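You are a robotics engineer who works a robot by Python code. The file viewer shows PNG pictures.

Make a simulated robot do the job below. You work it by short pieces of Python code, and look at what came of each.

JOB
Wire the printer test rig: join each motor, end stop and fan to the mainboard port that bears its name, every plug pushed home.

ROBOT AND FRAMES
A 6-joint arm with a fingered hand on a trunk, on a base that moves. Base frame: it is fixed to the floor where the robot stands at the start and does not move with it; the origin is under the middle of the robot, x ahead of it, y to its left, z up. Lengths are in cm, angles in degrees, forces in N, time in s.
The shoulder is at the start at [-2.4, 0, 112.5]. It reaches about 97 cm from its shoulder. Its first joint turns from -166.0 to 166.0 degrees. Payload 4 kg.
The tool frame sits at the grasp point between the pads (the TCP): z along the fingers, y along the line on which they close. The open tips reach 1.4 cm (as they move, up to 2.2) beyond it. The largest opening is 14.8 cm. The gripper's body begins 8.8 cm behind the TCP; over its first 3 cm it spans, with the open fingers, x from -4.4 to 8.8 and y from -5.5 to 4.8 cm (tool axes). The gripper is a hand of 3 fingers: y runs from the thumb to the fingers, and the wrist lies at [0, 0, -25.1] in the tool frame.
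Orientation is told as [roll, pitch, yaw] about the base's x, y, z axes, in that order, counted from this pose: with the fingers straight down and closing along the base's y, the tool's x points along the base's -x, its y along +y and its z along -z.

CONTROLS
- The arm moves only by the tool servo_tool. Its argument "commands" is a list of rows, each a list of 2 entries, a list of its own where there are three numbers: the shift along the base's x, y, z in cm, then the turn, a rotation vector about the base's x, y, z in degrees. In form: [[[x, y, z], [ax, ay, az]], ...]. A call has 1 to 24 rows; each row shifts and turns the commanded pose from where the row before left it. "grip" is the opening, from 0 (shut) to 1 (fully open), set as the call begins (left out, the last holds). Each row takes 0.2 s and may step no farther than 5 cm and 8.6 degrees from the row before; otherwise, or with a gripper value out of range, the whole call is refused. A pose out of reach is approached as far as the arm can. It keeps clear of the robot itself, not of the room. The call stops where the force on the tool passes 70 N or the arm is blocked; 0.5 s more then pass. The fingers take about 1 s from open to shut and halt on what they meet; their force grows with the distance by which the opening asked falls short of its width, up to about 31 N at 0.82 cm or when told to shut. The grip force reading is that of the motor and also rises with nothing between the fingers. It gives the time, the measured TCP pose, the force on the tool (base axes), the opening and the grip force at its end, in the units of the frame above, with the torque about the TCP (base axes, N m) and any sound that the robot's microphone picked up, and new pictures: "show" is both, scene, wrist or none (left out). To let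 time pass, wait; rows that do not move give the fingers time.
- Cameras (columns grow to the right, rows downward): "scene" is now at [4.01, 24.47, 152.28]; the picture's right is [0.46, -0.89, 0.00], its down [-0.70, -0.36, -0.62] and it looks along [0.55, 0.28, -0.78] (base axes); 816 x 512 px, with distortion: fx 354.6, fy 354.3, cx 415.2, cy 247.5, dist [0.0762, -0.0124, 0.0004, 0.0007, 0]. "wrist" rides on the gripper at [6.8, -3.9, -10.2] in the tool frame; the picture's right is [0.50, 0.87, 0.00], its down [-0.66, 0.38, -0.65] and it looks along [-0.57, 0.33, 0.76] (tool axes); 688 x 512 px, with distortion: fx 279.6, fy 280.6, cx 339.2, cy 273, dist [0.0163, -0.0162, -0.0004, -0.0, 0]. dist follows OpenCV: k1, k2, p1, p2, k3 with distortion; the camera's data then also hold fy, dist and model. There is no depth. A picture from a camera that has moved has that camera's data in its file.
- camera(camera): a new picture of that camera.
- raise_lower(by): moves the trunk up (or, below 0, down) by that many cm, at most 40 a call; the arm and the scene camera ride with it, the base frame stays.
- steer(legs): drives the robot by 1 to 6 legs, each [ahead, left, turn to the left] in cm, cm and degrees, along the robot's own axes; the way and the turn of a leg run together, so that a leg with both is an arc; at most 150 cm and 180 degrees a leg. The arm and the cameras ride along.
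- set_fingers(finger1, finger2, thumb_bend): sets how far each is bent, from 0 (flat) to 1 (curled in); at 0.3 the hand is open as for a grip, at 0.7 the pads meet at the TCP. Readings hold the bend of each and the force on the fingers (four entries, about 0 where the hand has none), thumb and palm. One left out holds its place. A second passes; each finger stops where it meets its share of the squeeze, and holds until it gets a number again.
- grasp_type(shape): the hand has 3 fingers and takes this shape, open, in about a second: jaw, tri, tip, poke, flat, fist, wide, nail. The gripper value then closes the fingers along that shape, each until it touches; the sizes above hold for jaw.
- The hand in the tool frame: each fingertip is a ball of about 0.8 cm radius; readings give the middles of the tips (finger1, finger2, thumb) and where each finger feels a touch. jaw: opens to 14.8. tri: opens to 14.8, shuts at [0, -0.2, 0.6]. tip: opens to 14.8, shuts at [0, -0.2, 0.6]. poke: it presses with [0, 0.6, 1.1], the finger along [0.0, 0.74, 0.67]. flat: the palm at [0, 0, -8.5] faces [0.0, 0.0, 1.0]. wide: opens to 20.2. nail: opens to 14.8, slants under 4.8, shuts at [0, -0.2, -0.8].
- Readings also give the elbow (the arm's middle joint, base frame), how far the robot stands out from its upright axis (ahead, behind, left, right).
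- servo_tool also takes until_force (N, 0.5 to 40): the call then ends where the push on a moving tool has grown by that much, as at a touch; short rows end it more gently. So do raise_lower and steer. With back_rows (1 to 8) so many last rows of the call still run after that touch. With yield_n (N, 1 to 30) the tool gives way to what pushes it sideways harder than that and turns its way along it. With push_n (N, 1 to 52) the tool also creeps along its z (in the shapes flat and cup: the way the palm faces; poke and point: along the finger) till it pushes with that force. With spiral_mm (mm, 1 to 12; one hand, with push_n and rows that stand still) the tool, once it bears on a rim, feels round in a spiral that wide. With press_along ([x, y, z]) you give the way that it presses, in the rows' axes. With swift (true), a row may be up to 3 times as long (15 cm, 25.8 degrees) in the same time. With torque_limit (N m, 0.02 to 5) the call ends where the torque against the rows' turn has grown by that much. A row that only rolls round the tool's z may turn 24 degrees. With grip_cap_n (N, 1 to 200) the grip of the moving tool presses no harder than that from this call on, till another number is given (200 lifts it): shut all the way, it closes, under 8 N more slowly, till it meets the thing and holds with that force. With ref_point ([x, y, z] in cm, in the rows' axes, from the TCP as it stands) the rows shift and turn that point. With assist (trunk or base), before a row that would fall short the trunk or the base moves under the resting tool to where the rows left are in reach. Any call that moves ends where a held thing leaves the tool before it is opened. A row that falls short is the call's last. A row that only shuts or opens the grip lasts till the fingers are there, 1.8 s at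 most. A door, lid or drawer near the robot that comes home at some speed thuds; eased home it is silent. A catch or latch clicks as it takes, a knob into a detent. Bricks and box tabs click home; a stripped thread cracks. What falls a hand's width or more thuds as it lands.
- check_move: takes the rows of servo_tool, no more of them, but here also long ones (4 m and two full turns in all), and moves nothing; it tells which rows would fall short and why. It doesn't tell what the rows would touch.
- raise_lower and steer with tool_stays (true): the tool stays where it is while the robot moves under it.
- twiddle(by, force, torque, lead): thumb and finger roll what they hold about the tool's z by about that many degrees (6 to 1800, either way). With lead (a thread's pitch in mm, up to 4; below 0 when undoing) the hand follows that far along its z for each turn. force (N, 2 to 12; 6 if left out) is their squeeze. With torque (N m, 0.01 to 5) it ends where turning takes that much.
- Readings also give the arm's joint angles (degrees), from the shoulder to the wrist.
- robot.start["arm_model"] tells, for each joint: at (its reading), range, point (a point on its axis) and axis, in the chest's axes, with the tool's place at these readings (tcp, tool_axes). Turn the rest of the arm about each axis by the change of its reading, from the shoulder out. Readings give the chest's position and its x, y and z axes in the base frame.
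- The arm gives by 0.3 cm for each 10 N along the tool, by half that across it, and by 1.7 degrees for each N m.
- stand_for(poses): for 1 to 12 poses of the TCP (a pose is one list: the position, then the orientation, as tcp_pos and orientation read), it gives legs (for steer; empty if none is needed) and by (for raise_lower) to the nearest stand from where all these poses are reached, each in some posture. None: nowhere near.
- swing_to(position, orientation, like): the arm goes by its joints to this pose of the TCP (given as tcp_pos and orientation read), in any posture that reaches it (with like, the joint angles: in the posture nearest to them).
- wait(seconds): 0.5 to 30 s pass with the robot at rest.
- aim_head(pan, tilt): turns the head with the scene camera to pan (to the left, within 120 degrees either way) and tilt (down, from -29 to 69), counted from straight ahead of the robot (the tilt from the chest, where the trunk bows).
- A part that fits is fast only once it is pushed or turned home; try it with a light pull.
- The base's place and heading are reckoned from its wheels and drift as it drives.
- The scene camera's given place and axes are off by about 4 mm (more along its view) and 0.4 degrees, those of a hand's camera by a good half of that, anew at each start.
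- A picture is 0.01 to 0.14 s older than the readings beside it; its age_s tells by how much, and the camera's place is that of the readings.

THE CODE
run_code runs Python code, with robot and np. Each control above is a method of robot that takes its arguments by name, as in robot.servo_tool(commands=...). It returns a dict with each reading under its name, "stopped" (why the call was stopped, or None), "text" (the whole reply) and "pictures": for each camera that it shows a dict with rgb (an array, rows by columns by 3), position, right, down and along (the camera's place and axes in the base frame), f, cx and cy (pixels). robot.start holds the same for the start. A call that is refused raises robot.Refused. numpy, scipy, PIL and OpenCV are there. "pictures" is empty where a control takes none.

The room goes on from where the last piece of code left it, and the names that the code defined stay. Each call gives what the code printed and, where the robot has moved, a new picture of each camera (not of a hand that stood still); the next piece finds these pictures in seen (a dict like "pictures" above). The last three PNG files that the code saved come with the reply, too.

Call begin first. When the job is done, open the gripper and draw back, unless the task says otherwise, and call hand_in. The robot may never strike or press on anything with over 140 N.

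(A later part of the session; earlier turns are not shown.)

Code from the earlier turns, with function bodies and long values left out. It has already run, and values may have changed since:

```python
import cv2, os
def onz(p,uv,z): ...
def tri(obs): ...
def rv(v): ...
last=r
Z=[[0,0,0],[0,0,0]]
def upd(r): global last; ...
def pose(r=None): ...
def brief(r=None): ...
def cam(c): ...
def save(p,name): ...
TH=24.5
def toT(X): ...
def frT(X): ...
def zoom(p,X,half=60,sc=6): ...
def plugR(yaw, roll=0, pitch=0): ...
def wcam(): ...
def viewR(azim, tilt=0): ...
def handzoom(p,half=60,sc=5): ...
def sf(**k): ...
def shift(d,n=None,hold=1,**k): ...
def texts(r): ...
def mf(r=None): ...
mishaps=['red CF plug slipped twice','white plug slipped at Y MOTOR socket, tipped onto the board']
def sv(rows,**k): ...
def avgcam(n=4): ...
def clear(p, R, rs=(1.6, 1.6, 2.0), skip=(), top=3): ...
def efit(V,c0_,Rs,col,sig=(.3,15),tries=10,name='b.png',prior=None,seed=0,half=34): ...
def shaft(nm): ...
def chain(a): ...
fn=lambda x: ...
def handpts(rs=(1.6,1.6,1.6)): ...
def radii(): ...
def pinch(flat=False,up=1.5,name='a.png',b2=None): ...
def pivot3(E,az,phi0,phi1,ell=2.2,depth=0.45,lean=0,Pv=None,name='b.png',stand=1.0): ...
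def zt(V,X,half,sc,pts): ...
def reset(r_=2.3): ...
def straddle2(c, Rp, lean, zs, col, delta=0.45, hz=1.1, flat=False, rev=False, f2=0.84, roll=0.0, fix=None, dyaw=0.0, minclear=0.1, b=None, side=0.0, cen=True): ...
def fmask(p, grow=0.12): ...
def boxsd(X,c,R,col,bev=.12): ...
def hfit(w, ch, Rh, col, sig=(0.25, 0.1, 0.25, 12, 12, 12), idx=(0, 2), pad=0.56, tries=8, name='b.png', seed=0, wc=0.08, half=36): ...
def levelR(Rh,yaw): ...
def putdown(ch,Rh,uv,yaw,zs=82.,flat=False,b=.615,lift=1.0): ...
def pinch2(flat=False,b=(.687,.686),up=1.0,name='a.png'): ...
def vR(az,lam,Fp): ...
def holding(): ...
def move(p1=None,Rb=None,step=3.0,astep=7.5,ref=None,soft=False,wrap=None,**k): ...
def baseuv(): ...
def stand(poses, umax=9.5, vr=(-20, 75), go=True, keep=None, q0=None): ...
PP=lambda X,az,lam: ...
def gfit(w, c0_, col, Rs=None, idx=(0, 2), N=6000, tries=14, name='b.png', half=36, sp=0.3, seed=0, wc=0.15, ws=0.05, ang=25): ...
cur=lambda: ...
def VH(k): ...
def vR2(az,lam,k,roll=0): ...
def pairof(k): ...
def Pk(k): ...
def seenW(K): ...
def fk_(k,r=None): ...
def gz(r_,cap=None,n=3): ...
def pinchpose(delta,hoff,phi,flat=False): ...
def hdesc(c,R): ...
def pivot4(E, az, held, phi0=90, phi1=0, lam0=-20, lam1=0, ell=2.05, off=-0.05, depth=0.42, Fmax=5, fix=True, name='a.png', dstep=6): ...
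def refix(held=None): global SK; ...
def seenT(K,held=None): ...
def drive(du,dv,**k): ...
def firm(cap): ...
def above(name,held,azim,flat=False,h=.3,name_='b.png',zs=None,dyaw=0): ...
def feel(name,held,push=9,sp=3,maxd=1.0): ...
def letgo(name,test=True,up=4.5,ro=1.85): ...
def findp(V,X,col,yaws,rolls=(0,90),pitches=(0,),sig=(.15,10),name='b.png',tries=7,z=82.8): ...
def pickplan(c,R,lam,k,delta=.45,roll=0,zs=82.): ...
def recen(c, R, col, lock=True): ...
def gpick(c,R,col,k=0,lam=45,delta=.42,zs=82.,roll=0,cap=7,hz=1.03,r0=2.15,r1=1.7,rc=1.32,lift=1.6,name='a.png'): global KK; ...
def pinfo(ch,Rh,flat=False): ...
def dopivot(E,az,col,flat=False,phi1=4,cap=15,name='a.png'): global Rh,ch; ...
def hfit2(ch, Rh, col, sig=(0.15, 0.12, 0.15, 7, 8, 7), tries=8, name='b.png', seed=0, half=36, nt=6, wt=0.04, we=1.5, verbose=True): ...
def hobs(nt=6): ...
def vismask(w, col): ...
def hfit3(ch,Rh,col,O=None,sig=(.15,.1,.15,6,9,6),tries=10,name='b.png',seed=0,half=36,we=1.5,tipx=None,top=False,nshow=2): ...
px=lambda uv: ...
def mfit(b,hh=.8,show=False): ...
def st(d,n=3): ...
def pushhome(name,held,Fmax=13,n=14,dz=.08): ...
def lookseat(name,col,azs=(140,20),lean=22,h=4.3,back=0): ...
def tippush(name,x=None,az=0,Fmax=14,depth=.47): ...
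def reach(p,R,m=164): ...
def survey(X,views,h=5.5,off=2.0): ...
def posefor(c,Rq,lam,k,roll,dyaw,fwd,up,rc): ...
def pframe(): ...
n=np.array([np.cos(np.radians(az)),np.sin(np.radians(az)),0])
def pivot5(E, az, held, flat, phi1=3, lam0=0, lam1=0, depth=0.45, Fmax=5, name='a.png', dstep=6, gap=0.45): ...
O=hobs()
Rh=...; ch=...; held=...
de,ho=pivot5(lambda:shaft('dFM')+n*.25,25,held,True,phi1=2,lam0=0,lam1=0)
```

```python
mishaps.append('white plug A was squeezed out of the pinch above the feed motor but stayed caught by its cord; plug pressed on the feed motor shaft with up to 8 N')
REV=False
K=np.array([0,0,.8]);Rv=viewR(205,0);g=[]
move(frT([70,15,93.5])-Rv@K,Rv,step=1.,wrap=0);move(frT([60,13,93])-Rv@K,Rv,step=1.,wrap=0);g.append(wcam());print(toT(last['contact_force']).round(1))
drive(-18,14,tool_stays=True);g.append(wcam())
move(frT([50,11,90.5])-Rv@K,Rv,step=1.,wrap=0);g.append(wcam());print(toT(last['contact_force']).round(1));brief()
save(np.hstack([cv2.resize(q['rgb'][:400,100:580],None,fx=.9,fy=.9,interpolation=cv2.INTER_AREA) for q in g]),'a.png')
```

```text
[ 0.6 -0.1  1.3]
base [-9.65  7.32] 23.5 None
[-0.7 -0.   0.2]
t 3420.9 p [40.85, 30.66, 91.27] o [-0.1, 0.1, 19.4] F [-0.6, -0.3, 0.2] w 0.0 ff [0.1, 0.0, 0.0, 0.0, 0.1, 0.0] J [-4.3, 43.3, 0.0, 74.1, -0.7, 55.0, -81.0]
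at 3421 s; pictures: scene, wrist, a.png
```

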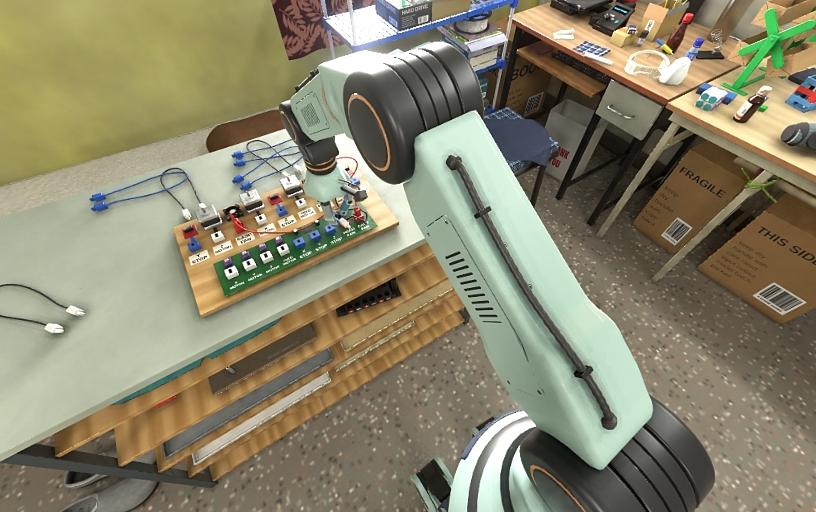

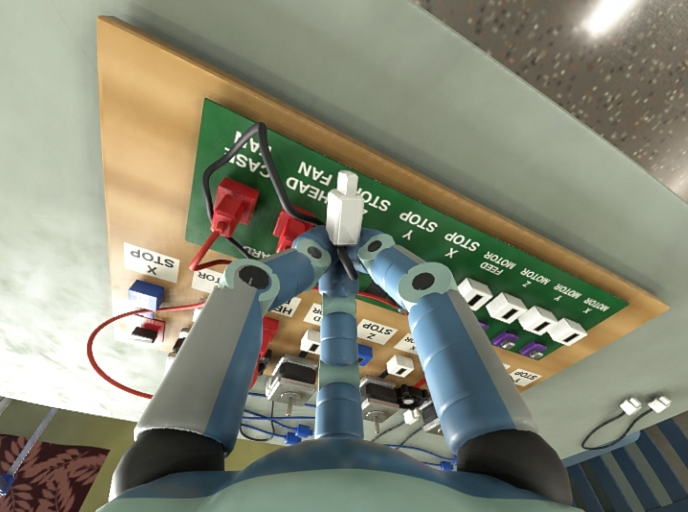

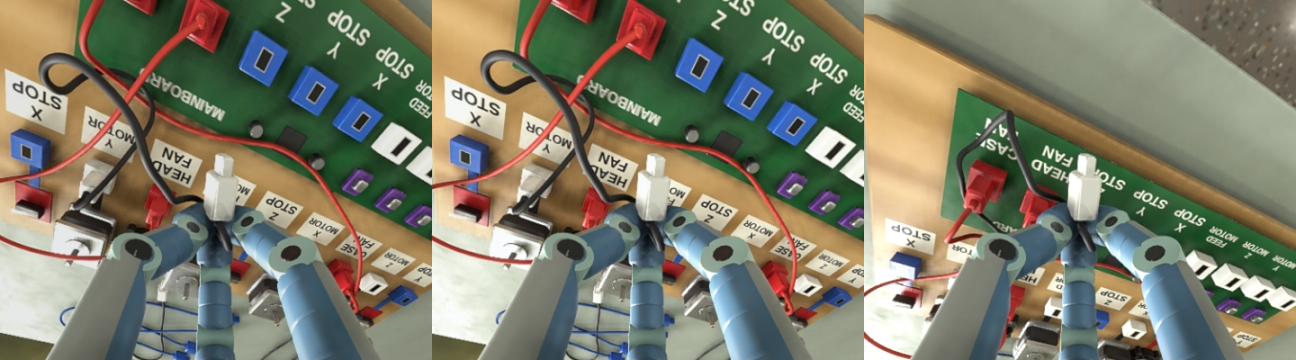

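```python
g=[]
for v in (18,24,29):
    ok=move(frT([51,v,90.5])-Rv@K,Rv,step=.8,wrap=0,soft=True,until_force=3.);sv([Z]*3);print(v,mf().round(1),ok);g.append(wcam())
    if not ok: break
s_=cam('scene');save(zoom(s_,frT([56,16,86]),90,6)[0],'b.png')
save(np.hstack([cv2.resize(q['rgb'][:400,0:480],None,fx=.9,fy=.9,interpolation=cv2.INTER_AREA) for q in g]),'a.png')
```

```text
18 [-0.1 -0.1 -0.2] True
24 [-0.1 -0.1 -0.1] True
29 [ 0.3 -0.4 -0.2] True
at 3431 s; pictures: scene, wrist, b.png, a.png
```

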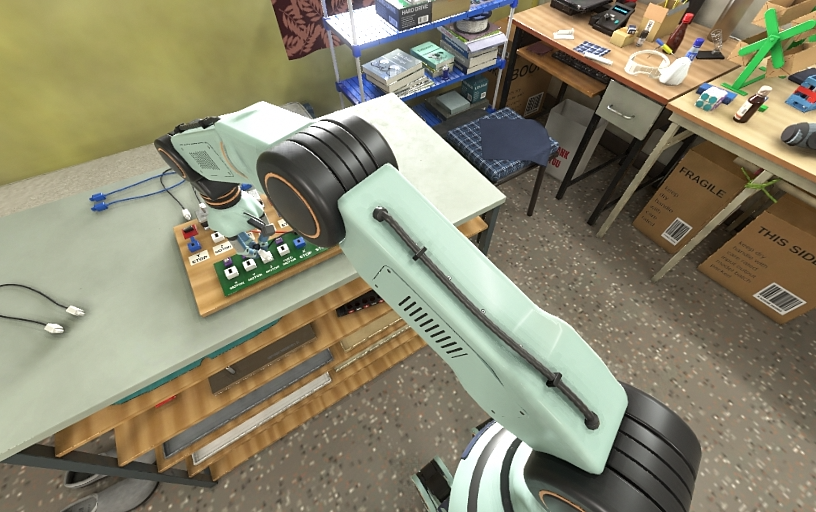

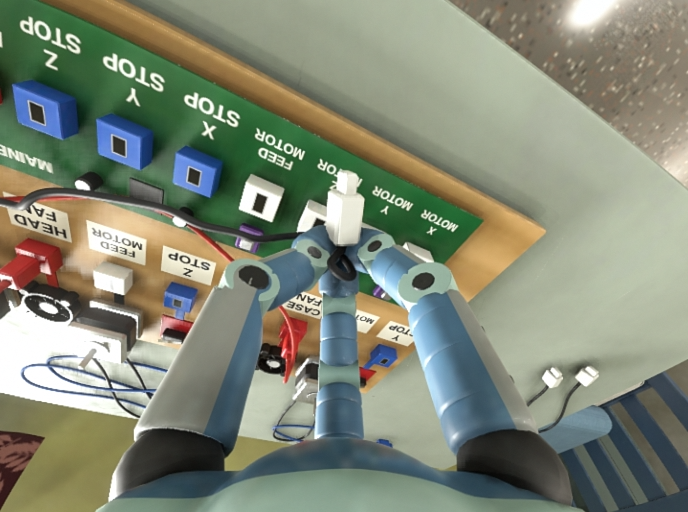

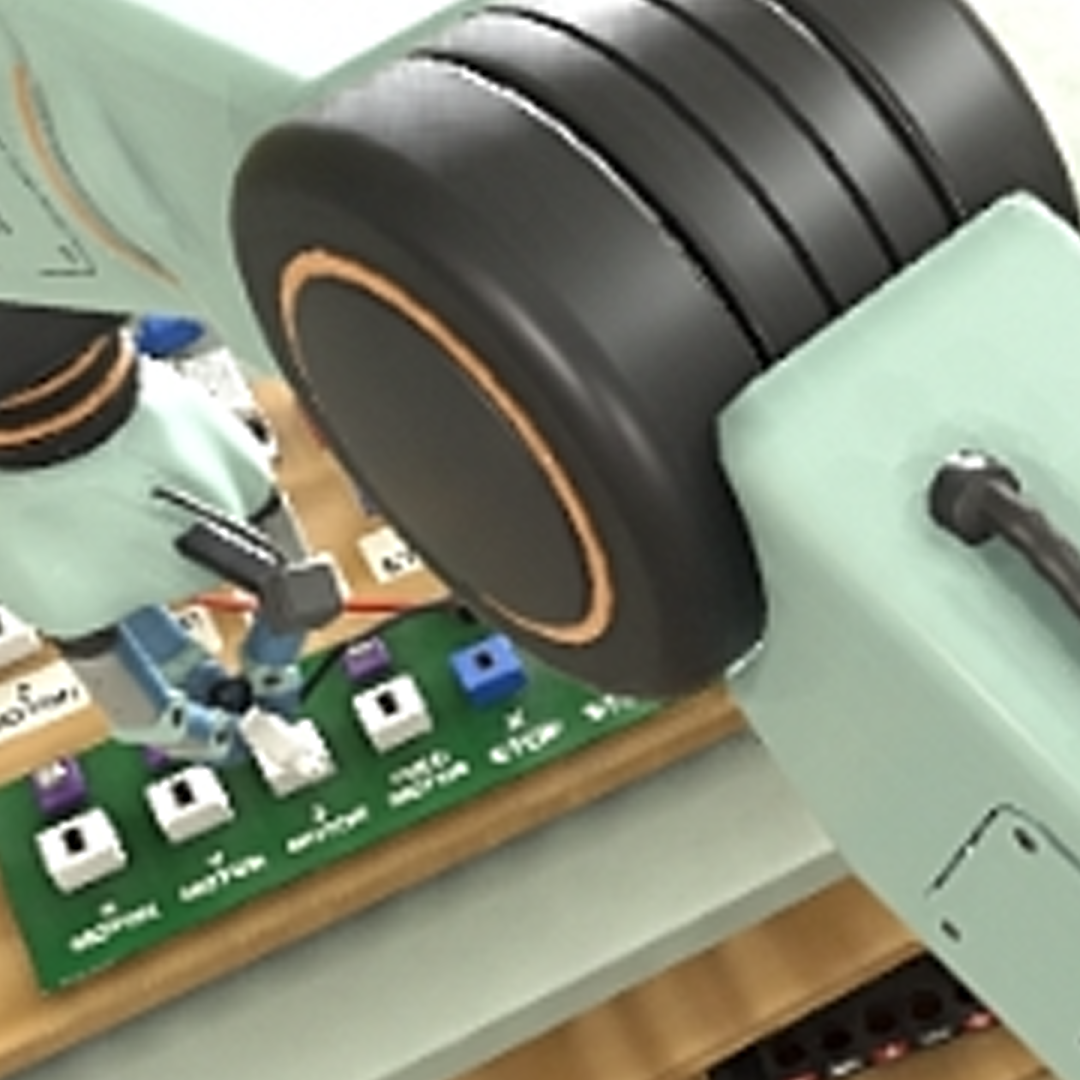

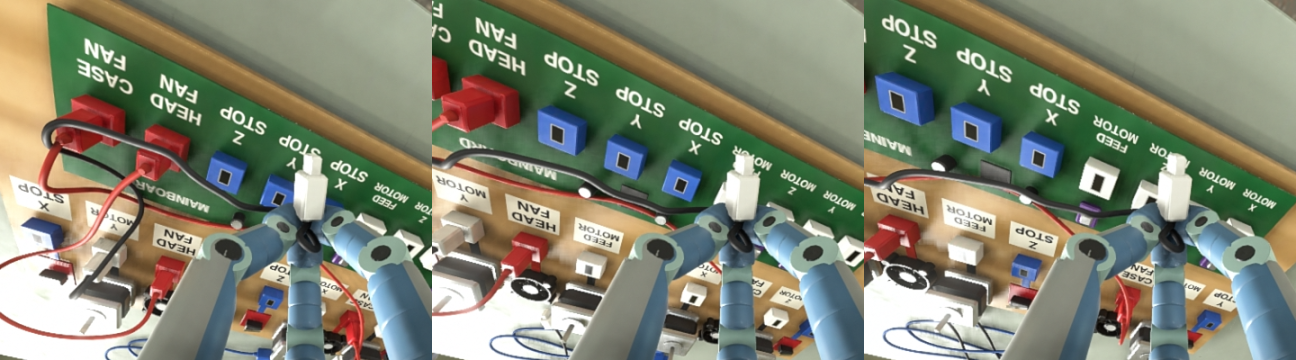

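```python
import inspect
brief(); w=wcam(); s=cam('scene')
save(w['rgb'],'a.png'); save(cv2.resize(s['rgb'],None,fx=2,fy=2,interpolation=cv2.INTER_CUBIC),'b.png'); save(handzoom(w,70,5),'c.png')
```

```text
t 3431.4 p [34.14, 47.48, 91.31] o [0.0, 0.0, 19.7] F [-0.3, 0.3, 0.3] w 0.0 ff [0.0, 0.1, 0.1, 0.0, 0.0, 0.0] J [-20.3, 51.2, 0.0, 58.7, -2.9, 63.0, -64.6]
at 3431 s; pictures: a.png, b.png, c.png
```

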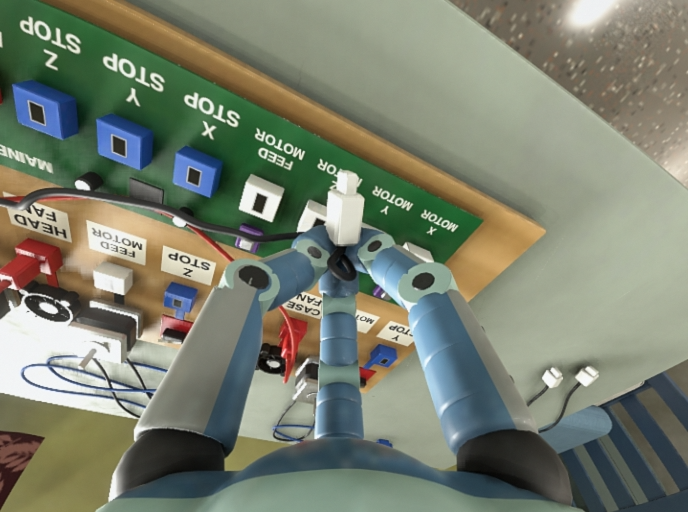

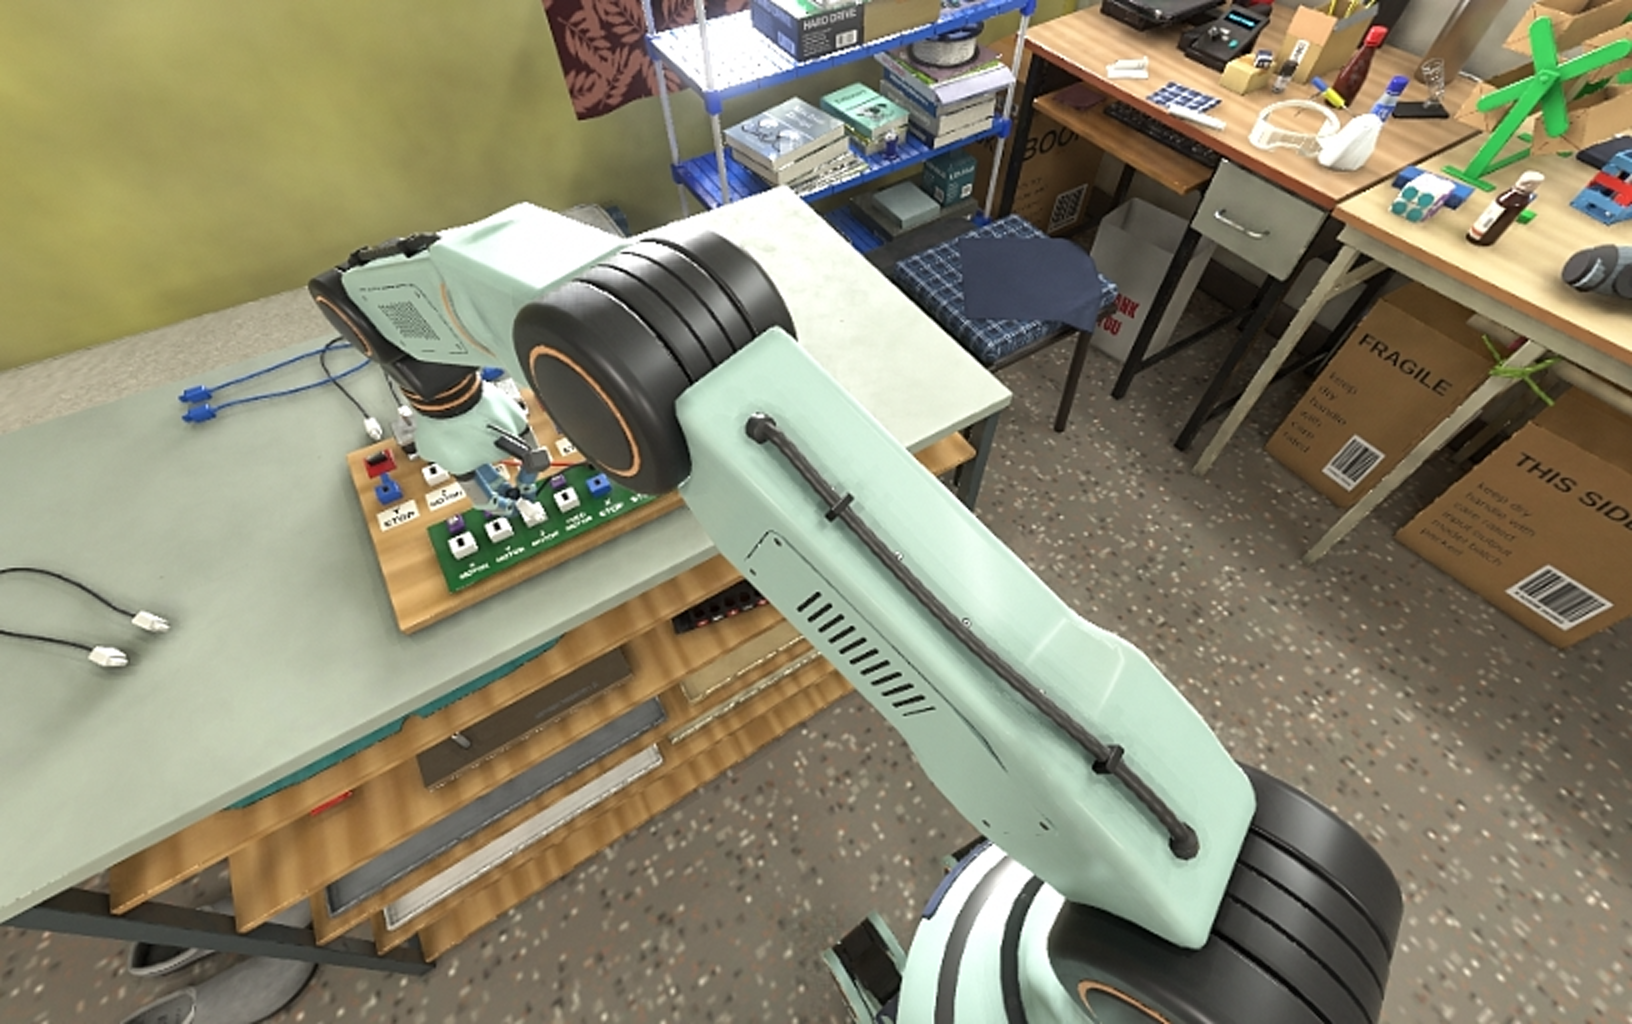

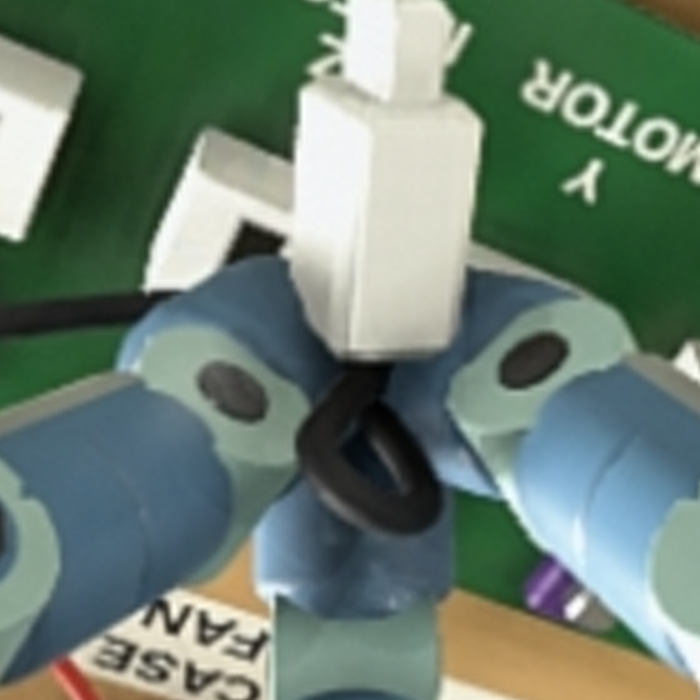

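```python
K=np.array([0,0,.8]);Rv=viewR(205,0)
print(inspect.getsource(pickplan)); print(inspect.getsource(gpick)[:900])
move(frT([44,22,90.5])-Rv@K,Rv,step=1.2,wrap=0);print(mf() if 'mean force' in last else last['contact_force'])
move(frT([35.5,18,88])-Rv@K,Rv,step=1.2,wrap=0);sv([Z]*3);print(mf());brief()
w=wcam();save(w['rgb'],'a.png')
```

```text
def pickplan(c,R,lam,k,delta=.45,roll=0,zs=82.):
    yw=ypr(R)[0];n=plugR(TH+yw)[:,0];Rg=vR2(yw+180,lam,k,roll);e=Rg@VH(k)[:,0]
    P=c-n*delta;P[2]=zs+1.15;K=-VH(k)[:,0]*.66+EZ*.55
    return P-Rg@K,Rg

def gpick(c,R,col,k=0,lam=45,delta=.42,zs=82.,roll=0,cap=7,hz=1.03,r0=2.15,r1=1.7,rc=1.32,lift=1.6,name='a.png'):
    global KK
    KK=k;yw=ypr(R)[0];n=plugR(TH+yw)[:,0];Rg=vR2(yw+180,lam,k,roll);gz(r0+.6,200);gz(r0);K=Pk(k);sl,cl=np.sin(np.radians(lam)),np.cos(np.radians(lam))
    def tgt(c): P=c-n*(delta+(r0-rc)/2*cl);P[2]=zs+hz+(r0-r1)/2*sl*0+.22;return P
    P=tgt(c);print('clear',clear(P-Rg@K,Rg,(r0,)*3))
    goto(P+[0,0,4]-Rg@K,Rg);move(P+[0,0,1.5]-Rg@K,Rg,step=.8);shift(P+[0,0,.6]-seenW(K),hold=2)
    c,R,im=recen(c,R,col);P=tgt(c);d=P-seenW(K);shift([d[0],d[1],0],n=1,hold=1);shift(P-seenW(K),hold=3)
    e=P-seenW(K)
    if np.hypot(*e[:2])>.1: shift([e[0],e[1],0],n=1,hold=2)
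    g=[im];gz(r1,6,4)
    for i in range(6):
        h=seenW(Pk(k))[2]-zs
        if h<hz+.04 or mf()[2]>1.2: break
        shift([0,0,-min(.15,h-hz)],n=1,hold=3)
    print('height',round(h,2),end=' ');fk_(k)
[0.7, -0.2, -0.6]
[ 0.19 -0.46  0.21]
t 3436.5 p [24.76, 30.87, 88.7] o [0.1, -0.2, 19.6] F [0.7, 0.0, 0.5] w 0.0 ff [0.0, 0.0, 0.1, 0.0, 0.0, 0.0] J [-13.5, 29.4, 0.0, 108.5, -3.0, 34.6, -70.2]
at 3437 s; pictures: scene, wrist, a.png
```

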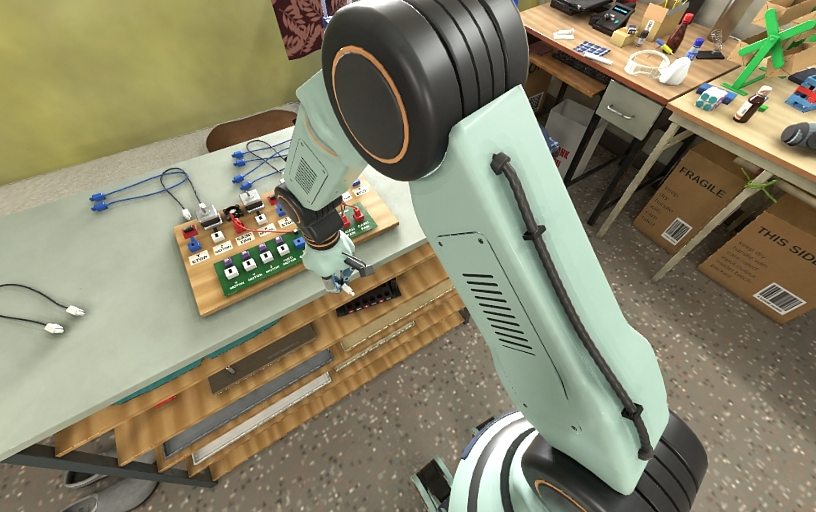

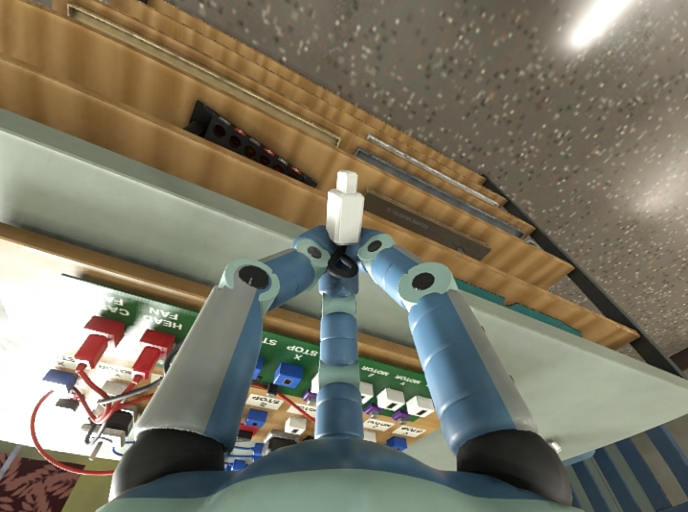

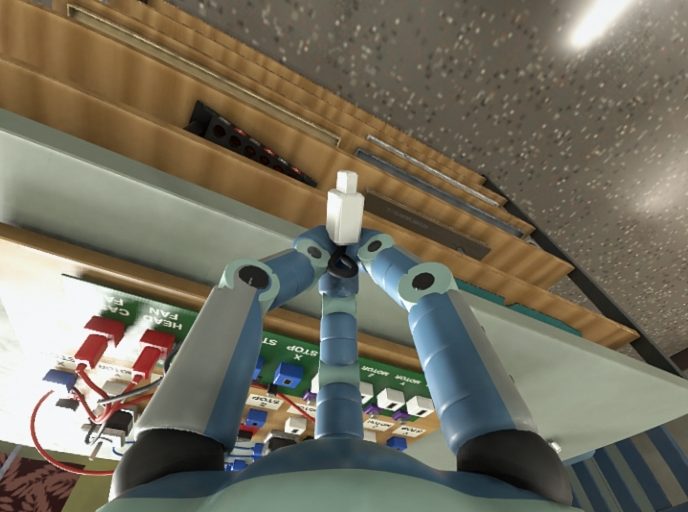

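```python
move(frT([36.3,18,83.0])-Rv@K,Rv,step=1.,wrap=0);sv([Z]*3);print(mf());g=[wcam()]
for r_ in (1.1,1.5,2.0,2.6):
    gz(r_,6,4);g.append(wcam());print(last['finger forces'],mf().round(1),texts(last))
save(np.hstack([handzoom(q,70,2) for q in g]),'a.png')
```

```text
[ 0.41 -0.35  0.14]
[0.1, 0.0, 0.1, 0.0, 0.0, 0.0] [ 0.1 -0.1  0.1] []
[0.0, 0.1, 0.0, 0.0, 0.1, 0.0] [ 0.3 -0.2 -0.1] []
[0.0, 0.1, 0.0, 0.1, 0.2, 0.0] [ 0.2 -0.   0.1] []
[0.0, 0.1, 0.0, 0.0, 0.1, 0.0] [ 0.3 -0.3 -0.2] []
at 3444 s; pictures: scene, wrist, a.png
```

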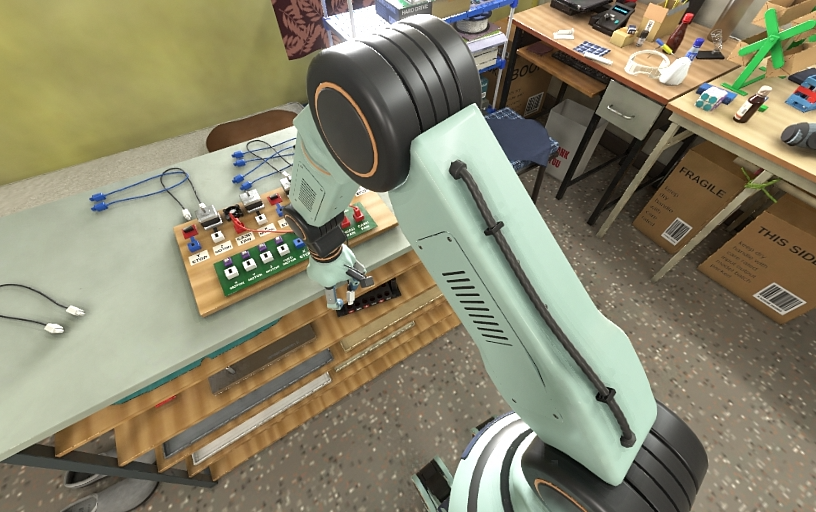

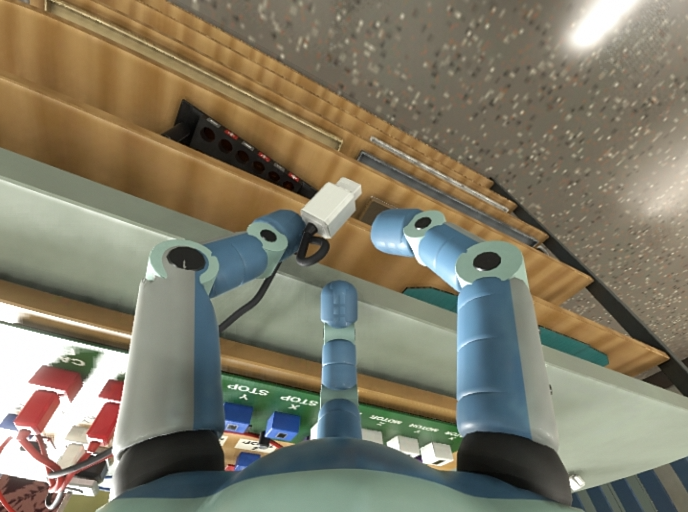

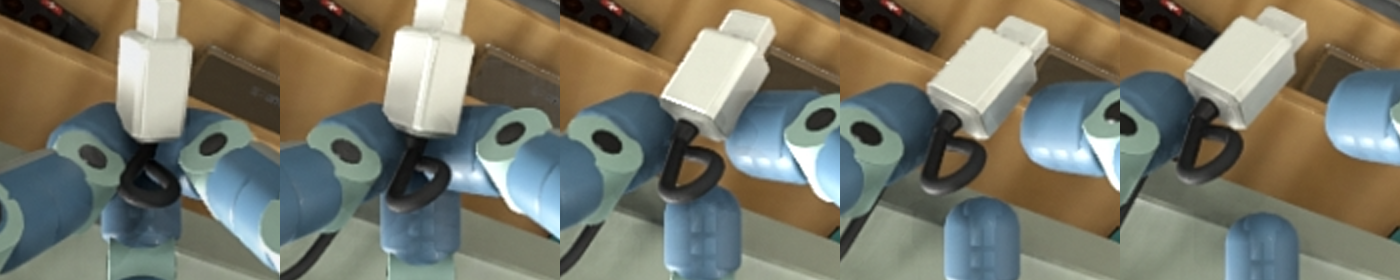

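```python
gz(3.6,200,4);g=[wcam()]
for i in range(3):
    shift([0,0,1.3],n=3,hold=2);g.append(wcam())
save(np.hstack([handzoom(q,100,2) for q in g]),'a.png');print(mf())
```

```text
[ 0.07 -0.13  0.04]
at 3449 s; pictures: scene, wrist, a.png
```

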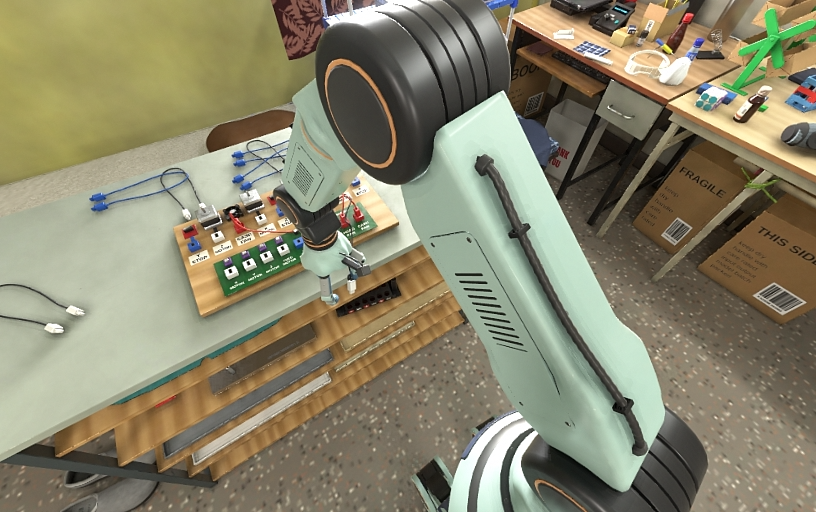

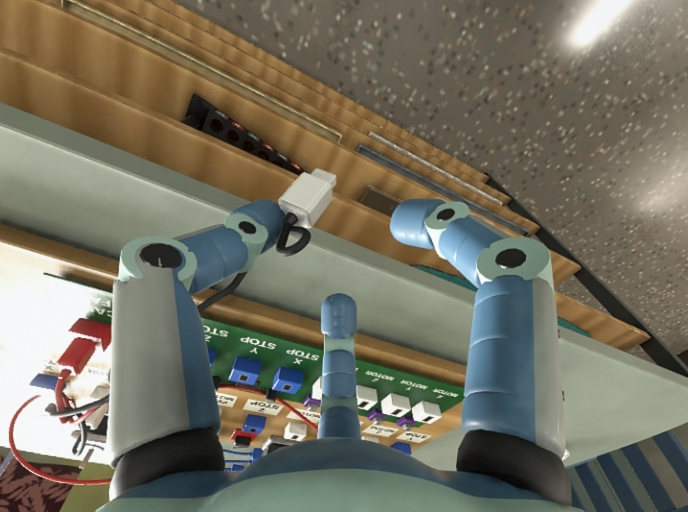

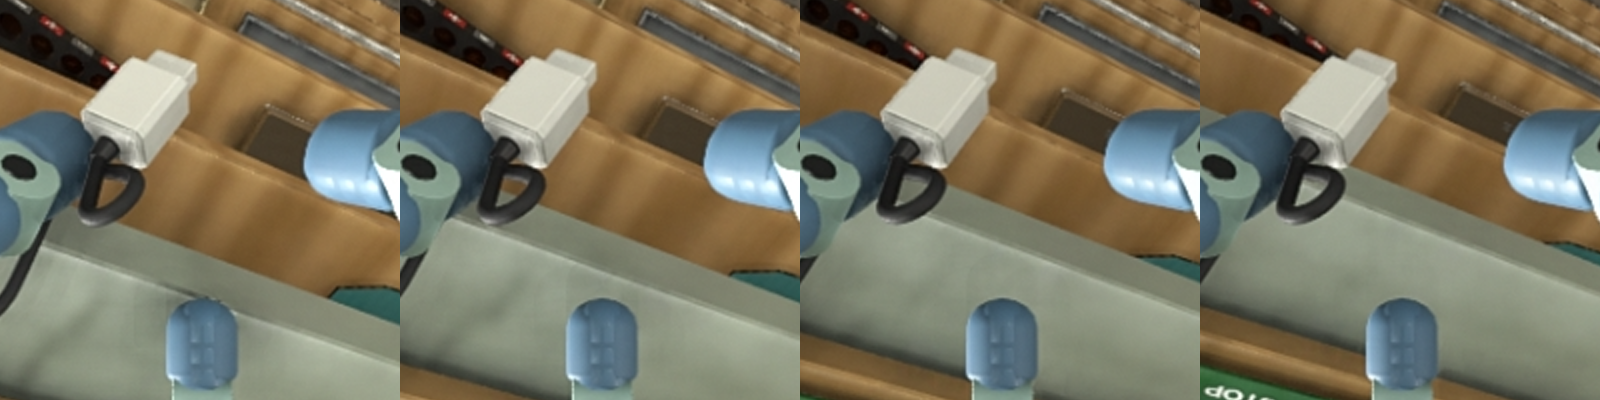

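```python
w=wcam();print(np.array(last['fingertips']).round(2),[toT(pose()[0]+pose()[1]@t).round(1) for t in np.array(last['fingertips'])])
shift([0,0,-3.4],n=5,hold=2);g=[wcam()]
Kt=np.array(last['fingertips'])[2];R_=pose()[1];eth=R_@np.array([0,-1.,0]);ax_=np.cross([0,0,-1.],eth)
for a in (12,24,36):
    Rn=rv(ax_*a)@R_;p_=pose()[0]+pose()[1]@Kt-Rn@Kt
    T_=np.array([toT(p_+Rn@t) for t in np.array(last['fingertips'])]);print(a,T_.round(1).tolist(),clear(p_,Rn,(3.6,3.6,3.6)))
save(np.hstack([handzoom(q,100,3) for q in g]),'a.png');print(mf())
```

```text
[[ 3.09  1.8   0.58]
 [-3.14  1.75  0.57]
 [ 0.02 -3.58  0.57]] [array([33.5, 20.2, 87.1]), array([39.7, 19.6, 87.2]), array([36.1, 14.6, 87.2])]
12 [[33.4, 19.8, 82.4], [39.6, 19.3, 82.5], [36.0, 14.3, 83.6]] [(-0.48, 'table', 'f20'), (4.6, 'board', 'f25'), (6.29, 'pcb', 'f26')]
24 [[33.4, 19.5, 81.4], [39.6, 18.9, 81.4], [36.0, 14.3, 83.6]] [(-1.09, 'table', 'f21'), (4.19, 'board', 'f27'), (5.89, 'pcb', 'f27')]
36 [[33.4, 18.9, 80.4], [39.6, 18.4, 80.4], [36.0, 14.3, 83.6]] [(-1.5, 'table', 'f23'), (3.91, 'board', 'f27'), (5.78, 'pcb', 'f27')]
[ 0.69 -0.24  0.2 ]
at 3451 s; pictures: scene, wrist, a.png
```

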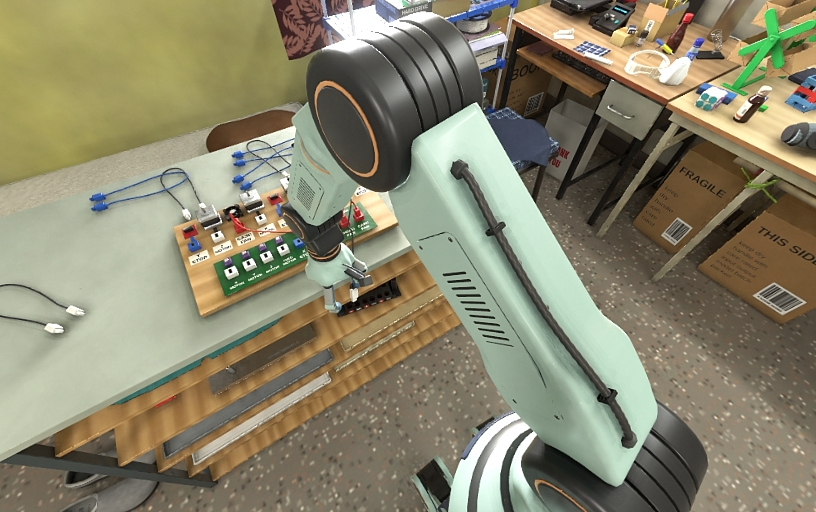

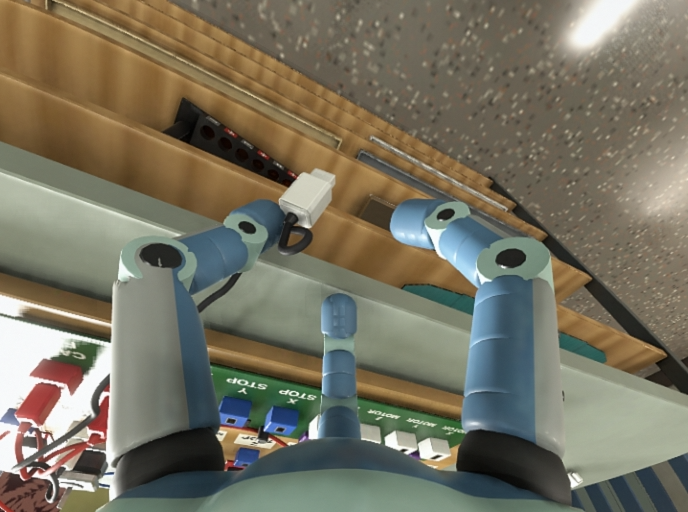

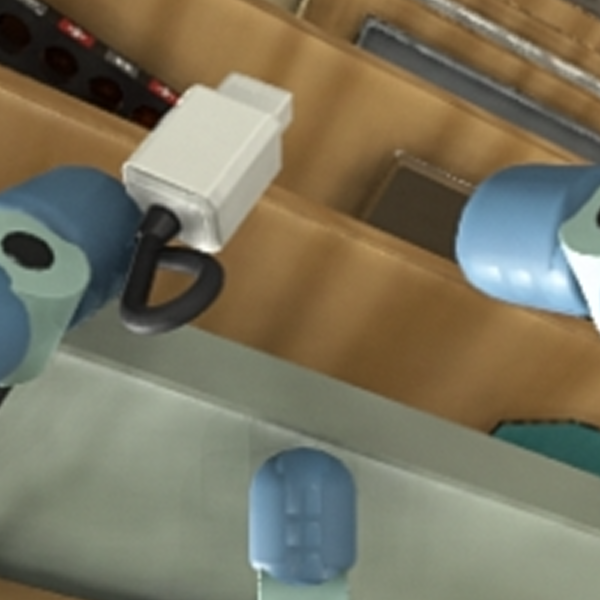

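```python
g=[]
for b_ in (.4,.2):
    sf(thumb_bend=b_);g.append(wcam());print(np.array(last['fingertips']).round(2).tolist(),last['finger forces'],texts(last))
save(np.hstack([q['rgb'] for q in g]),'a.png')
```

```text
[[3.09, 1.8, 0.58], [-3.14, 1.75, 0.57], [0.05, -6.28, 0.64]] [0.0, 0.0, 0.0, 0.0, 0.0, 0.1] []
[[3.09, 1.8, 0.58], [-3.14, 1.75, 0.57], [0.07, -9.26, 0.01]] [0.1, 0.0, 0.0, 0.0, 0.0, 0.0] []
at 3453 s; pictures: scene, wrist, a.png
```

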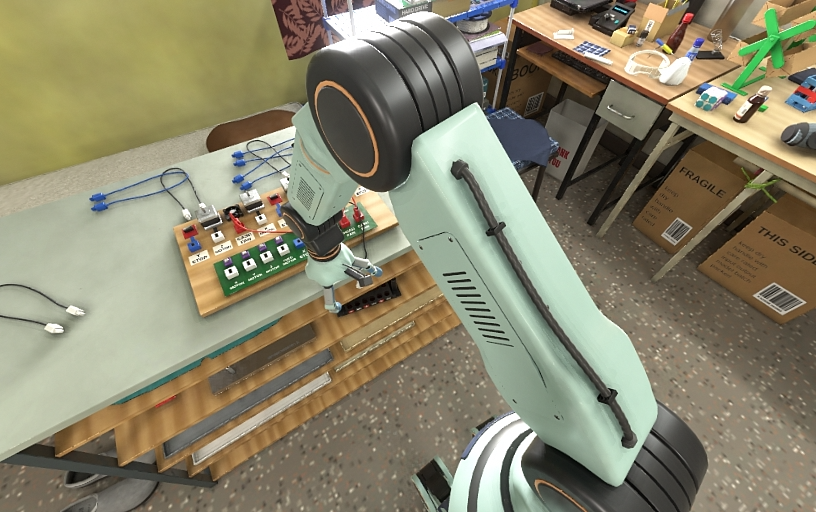

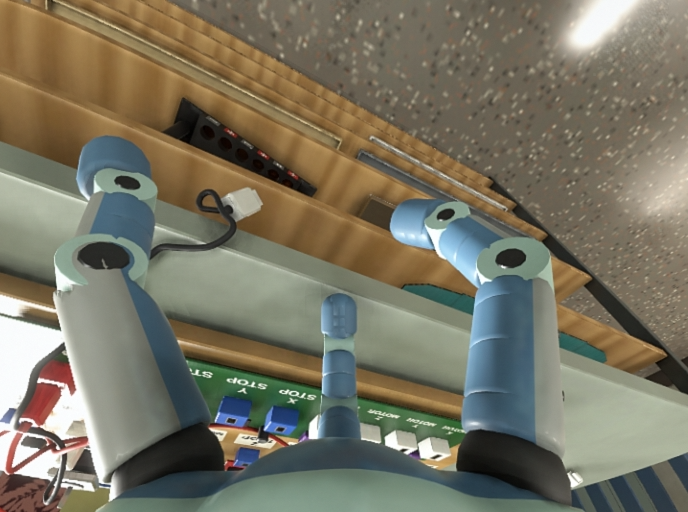

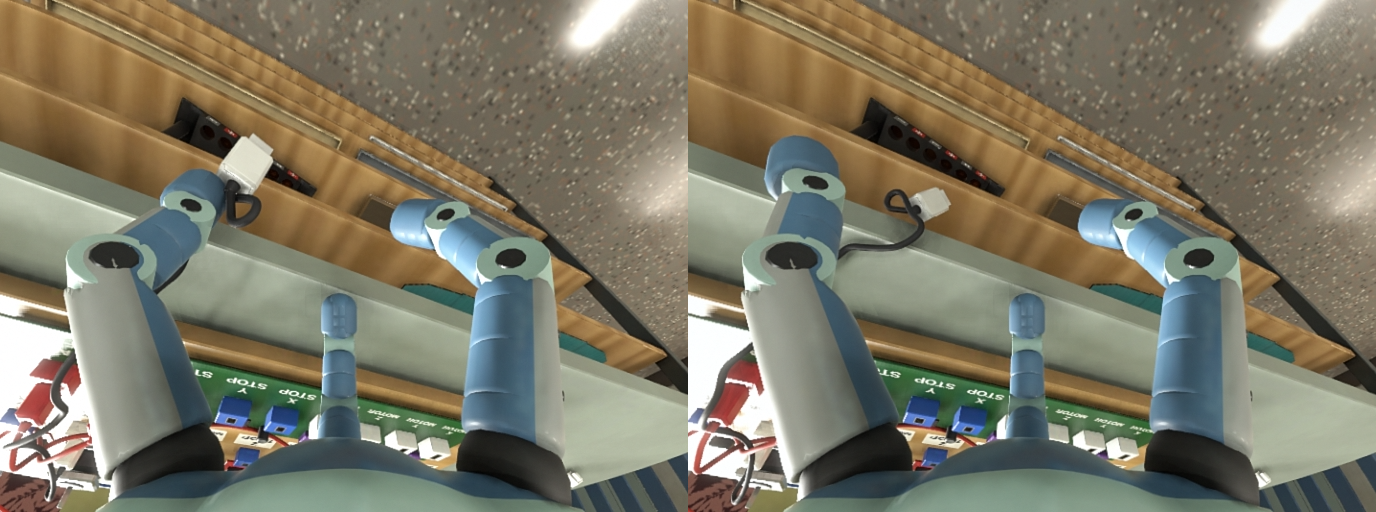

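```python
wA=wcam();shift([0,0,4],n=4);reset(3.0)
V=[wA]
for az,ln,pp in ((180,15,[35,12,86]),(140,15,[35,12,86]),(220,15,[35,12,86])):
    Rv=viewR(az,ln);move(frT(pp),Rv,step=2);V.append(avgcam(2))
save(np.vstack([np.hstack([q['rgb'] for q in V[:2]]),np.hstack([q['rgb'] for q in V[2:]])]),'a.png')
```

```text
at 3463 s; pictures: scene, wrist, a.png
```

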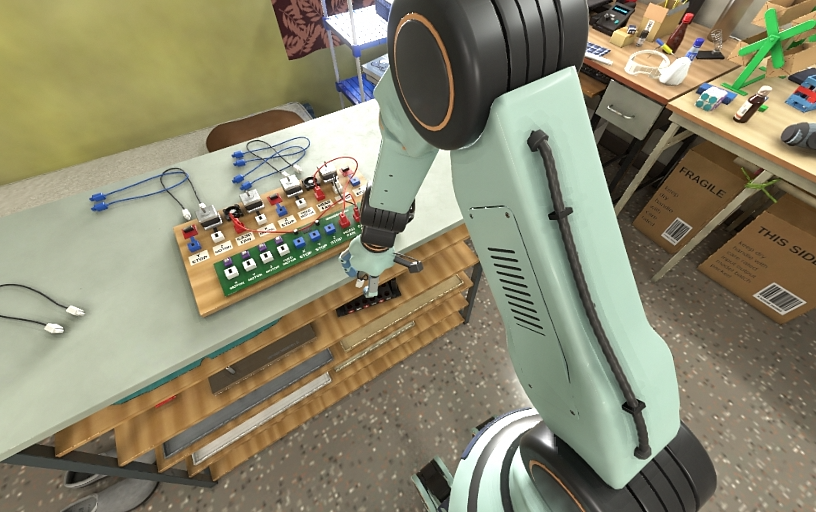

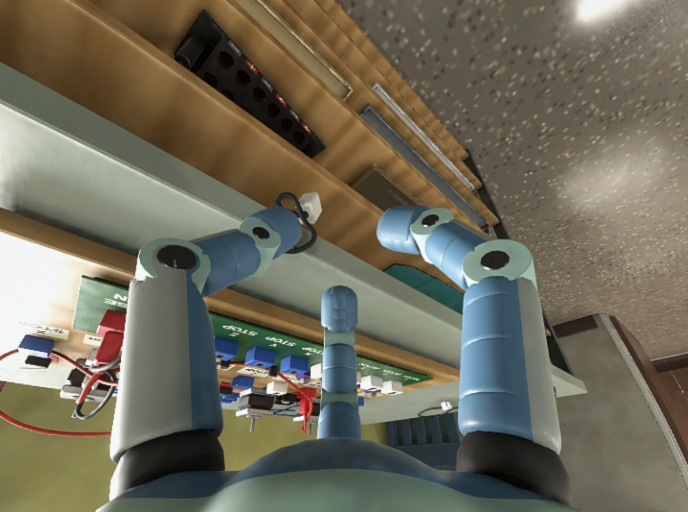

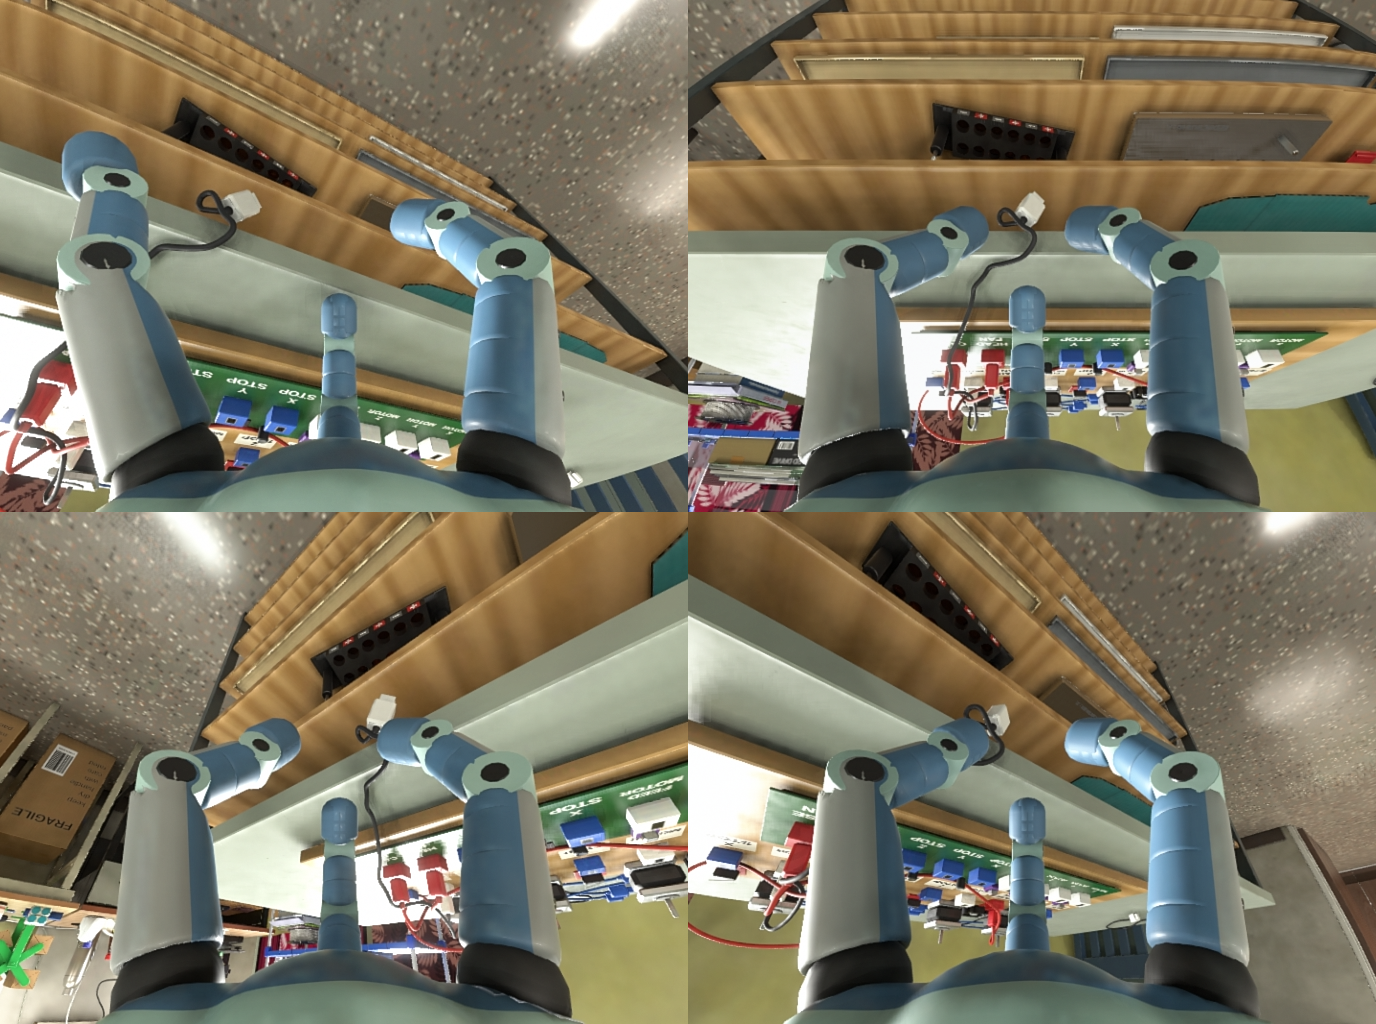

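```python
X=tri([(V[0],np.array([242,204.])),(V[1],np.array([1031-688,208.])),(V[2],np.array([381,712-512.])),(V[3],np.array([999-688,719-512.]))])
print(X)
X=X[0] if isinstance(X,tuple) else X
print(toT(X))
save(np.hstack([zoom(q,X,36,5)[0] for q in V]),'a.png')
```

```text
(array([30.31, 27.5 , 78.16]), [0.1, 0.02, 0.04, 0.08])
[38.99 12.45 78.16]
at 3463 s; pictures: a.png
```

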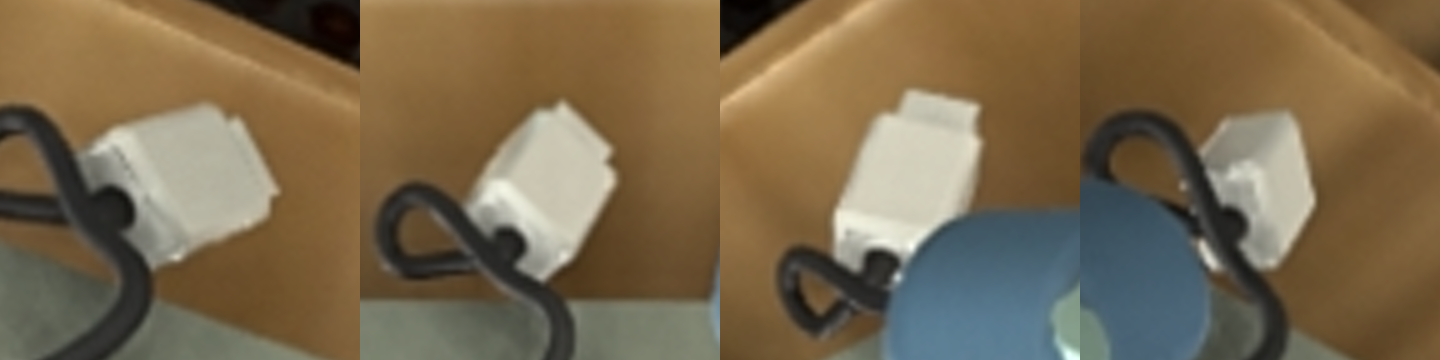

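```python
Rs=[plugR(TH+y,r_,p_) for y in (20,50,80) for r_ in (60,90,120) for p_ in (60,)]
c,R=efit(V,X,Rs,'white',sig=(.15,12),tries=9,name='b.png',half=30)
print('n',toT(R[:,0]).round(2),'w',toT(R[:,1]).round(2),'h',toT(R[:,2]).round(2))
# table edge
print(toT(onz(V[1],np.array([1100-688,252.]),82.)),toT(onz(V[1],np.array([800-688,254.]),82.)))
```

```text
efit [(-129, [39.11, 12.33, 78.28], [73.0, 67.0, 18.0]), (-128, [39.13, 12.34, 78.23], [72.0, 67.0, 17.0]), (-126, [39.13, 12.28, 78.34], [80.0, 65.0, 26.0])]
n [ 0.12  0.38 -0.92] w [-0.82  0.56  0.12] h [0.56 0.74 0.37]
[39.45 17.16 82.  ] [39.69 -3.41 82.  ]
at 3463 s; pictures: b.png
```

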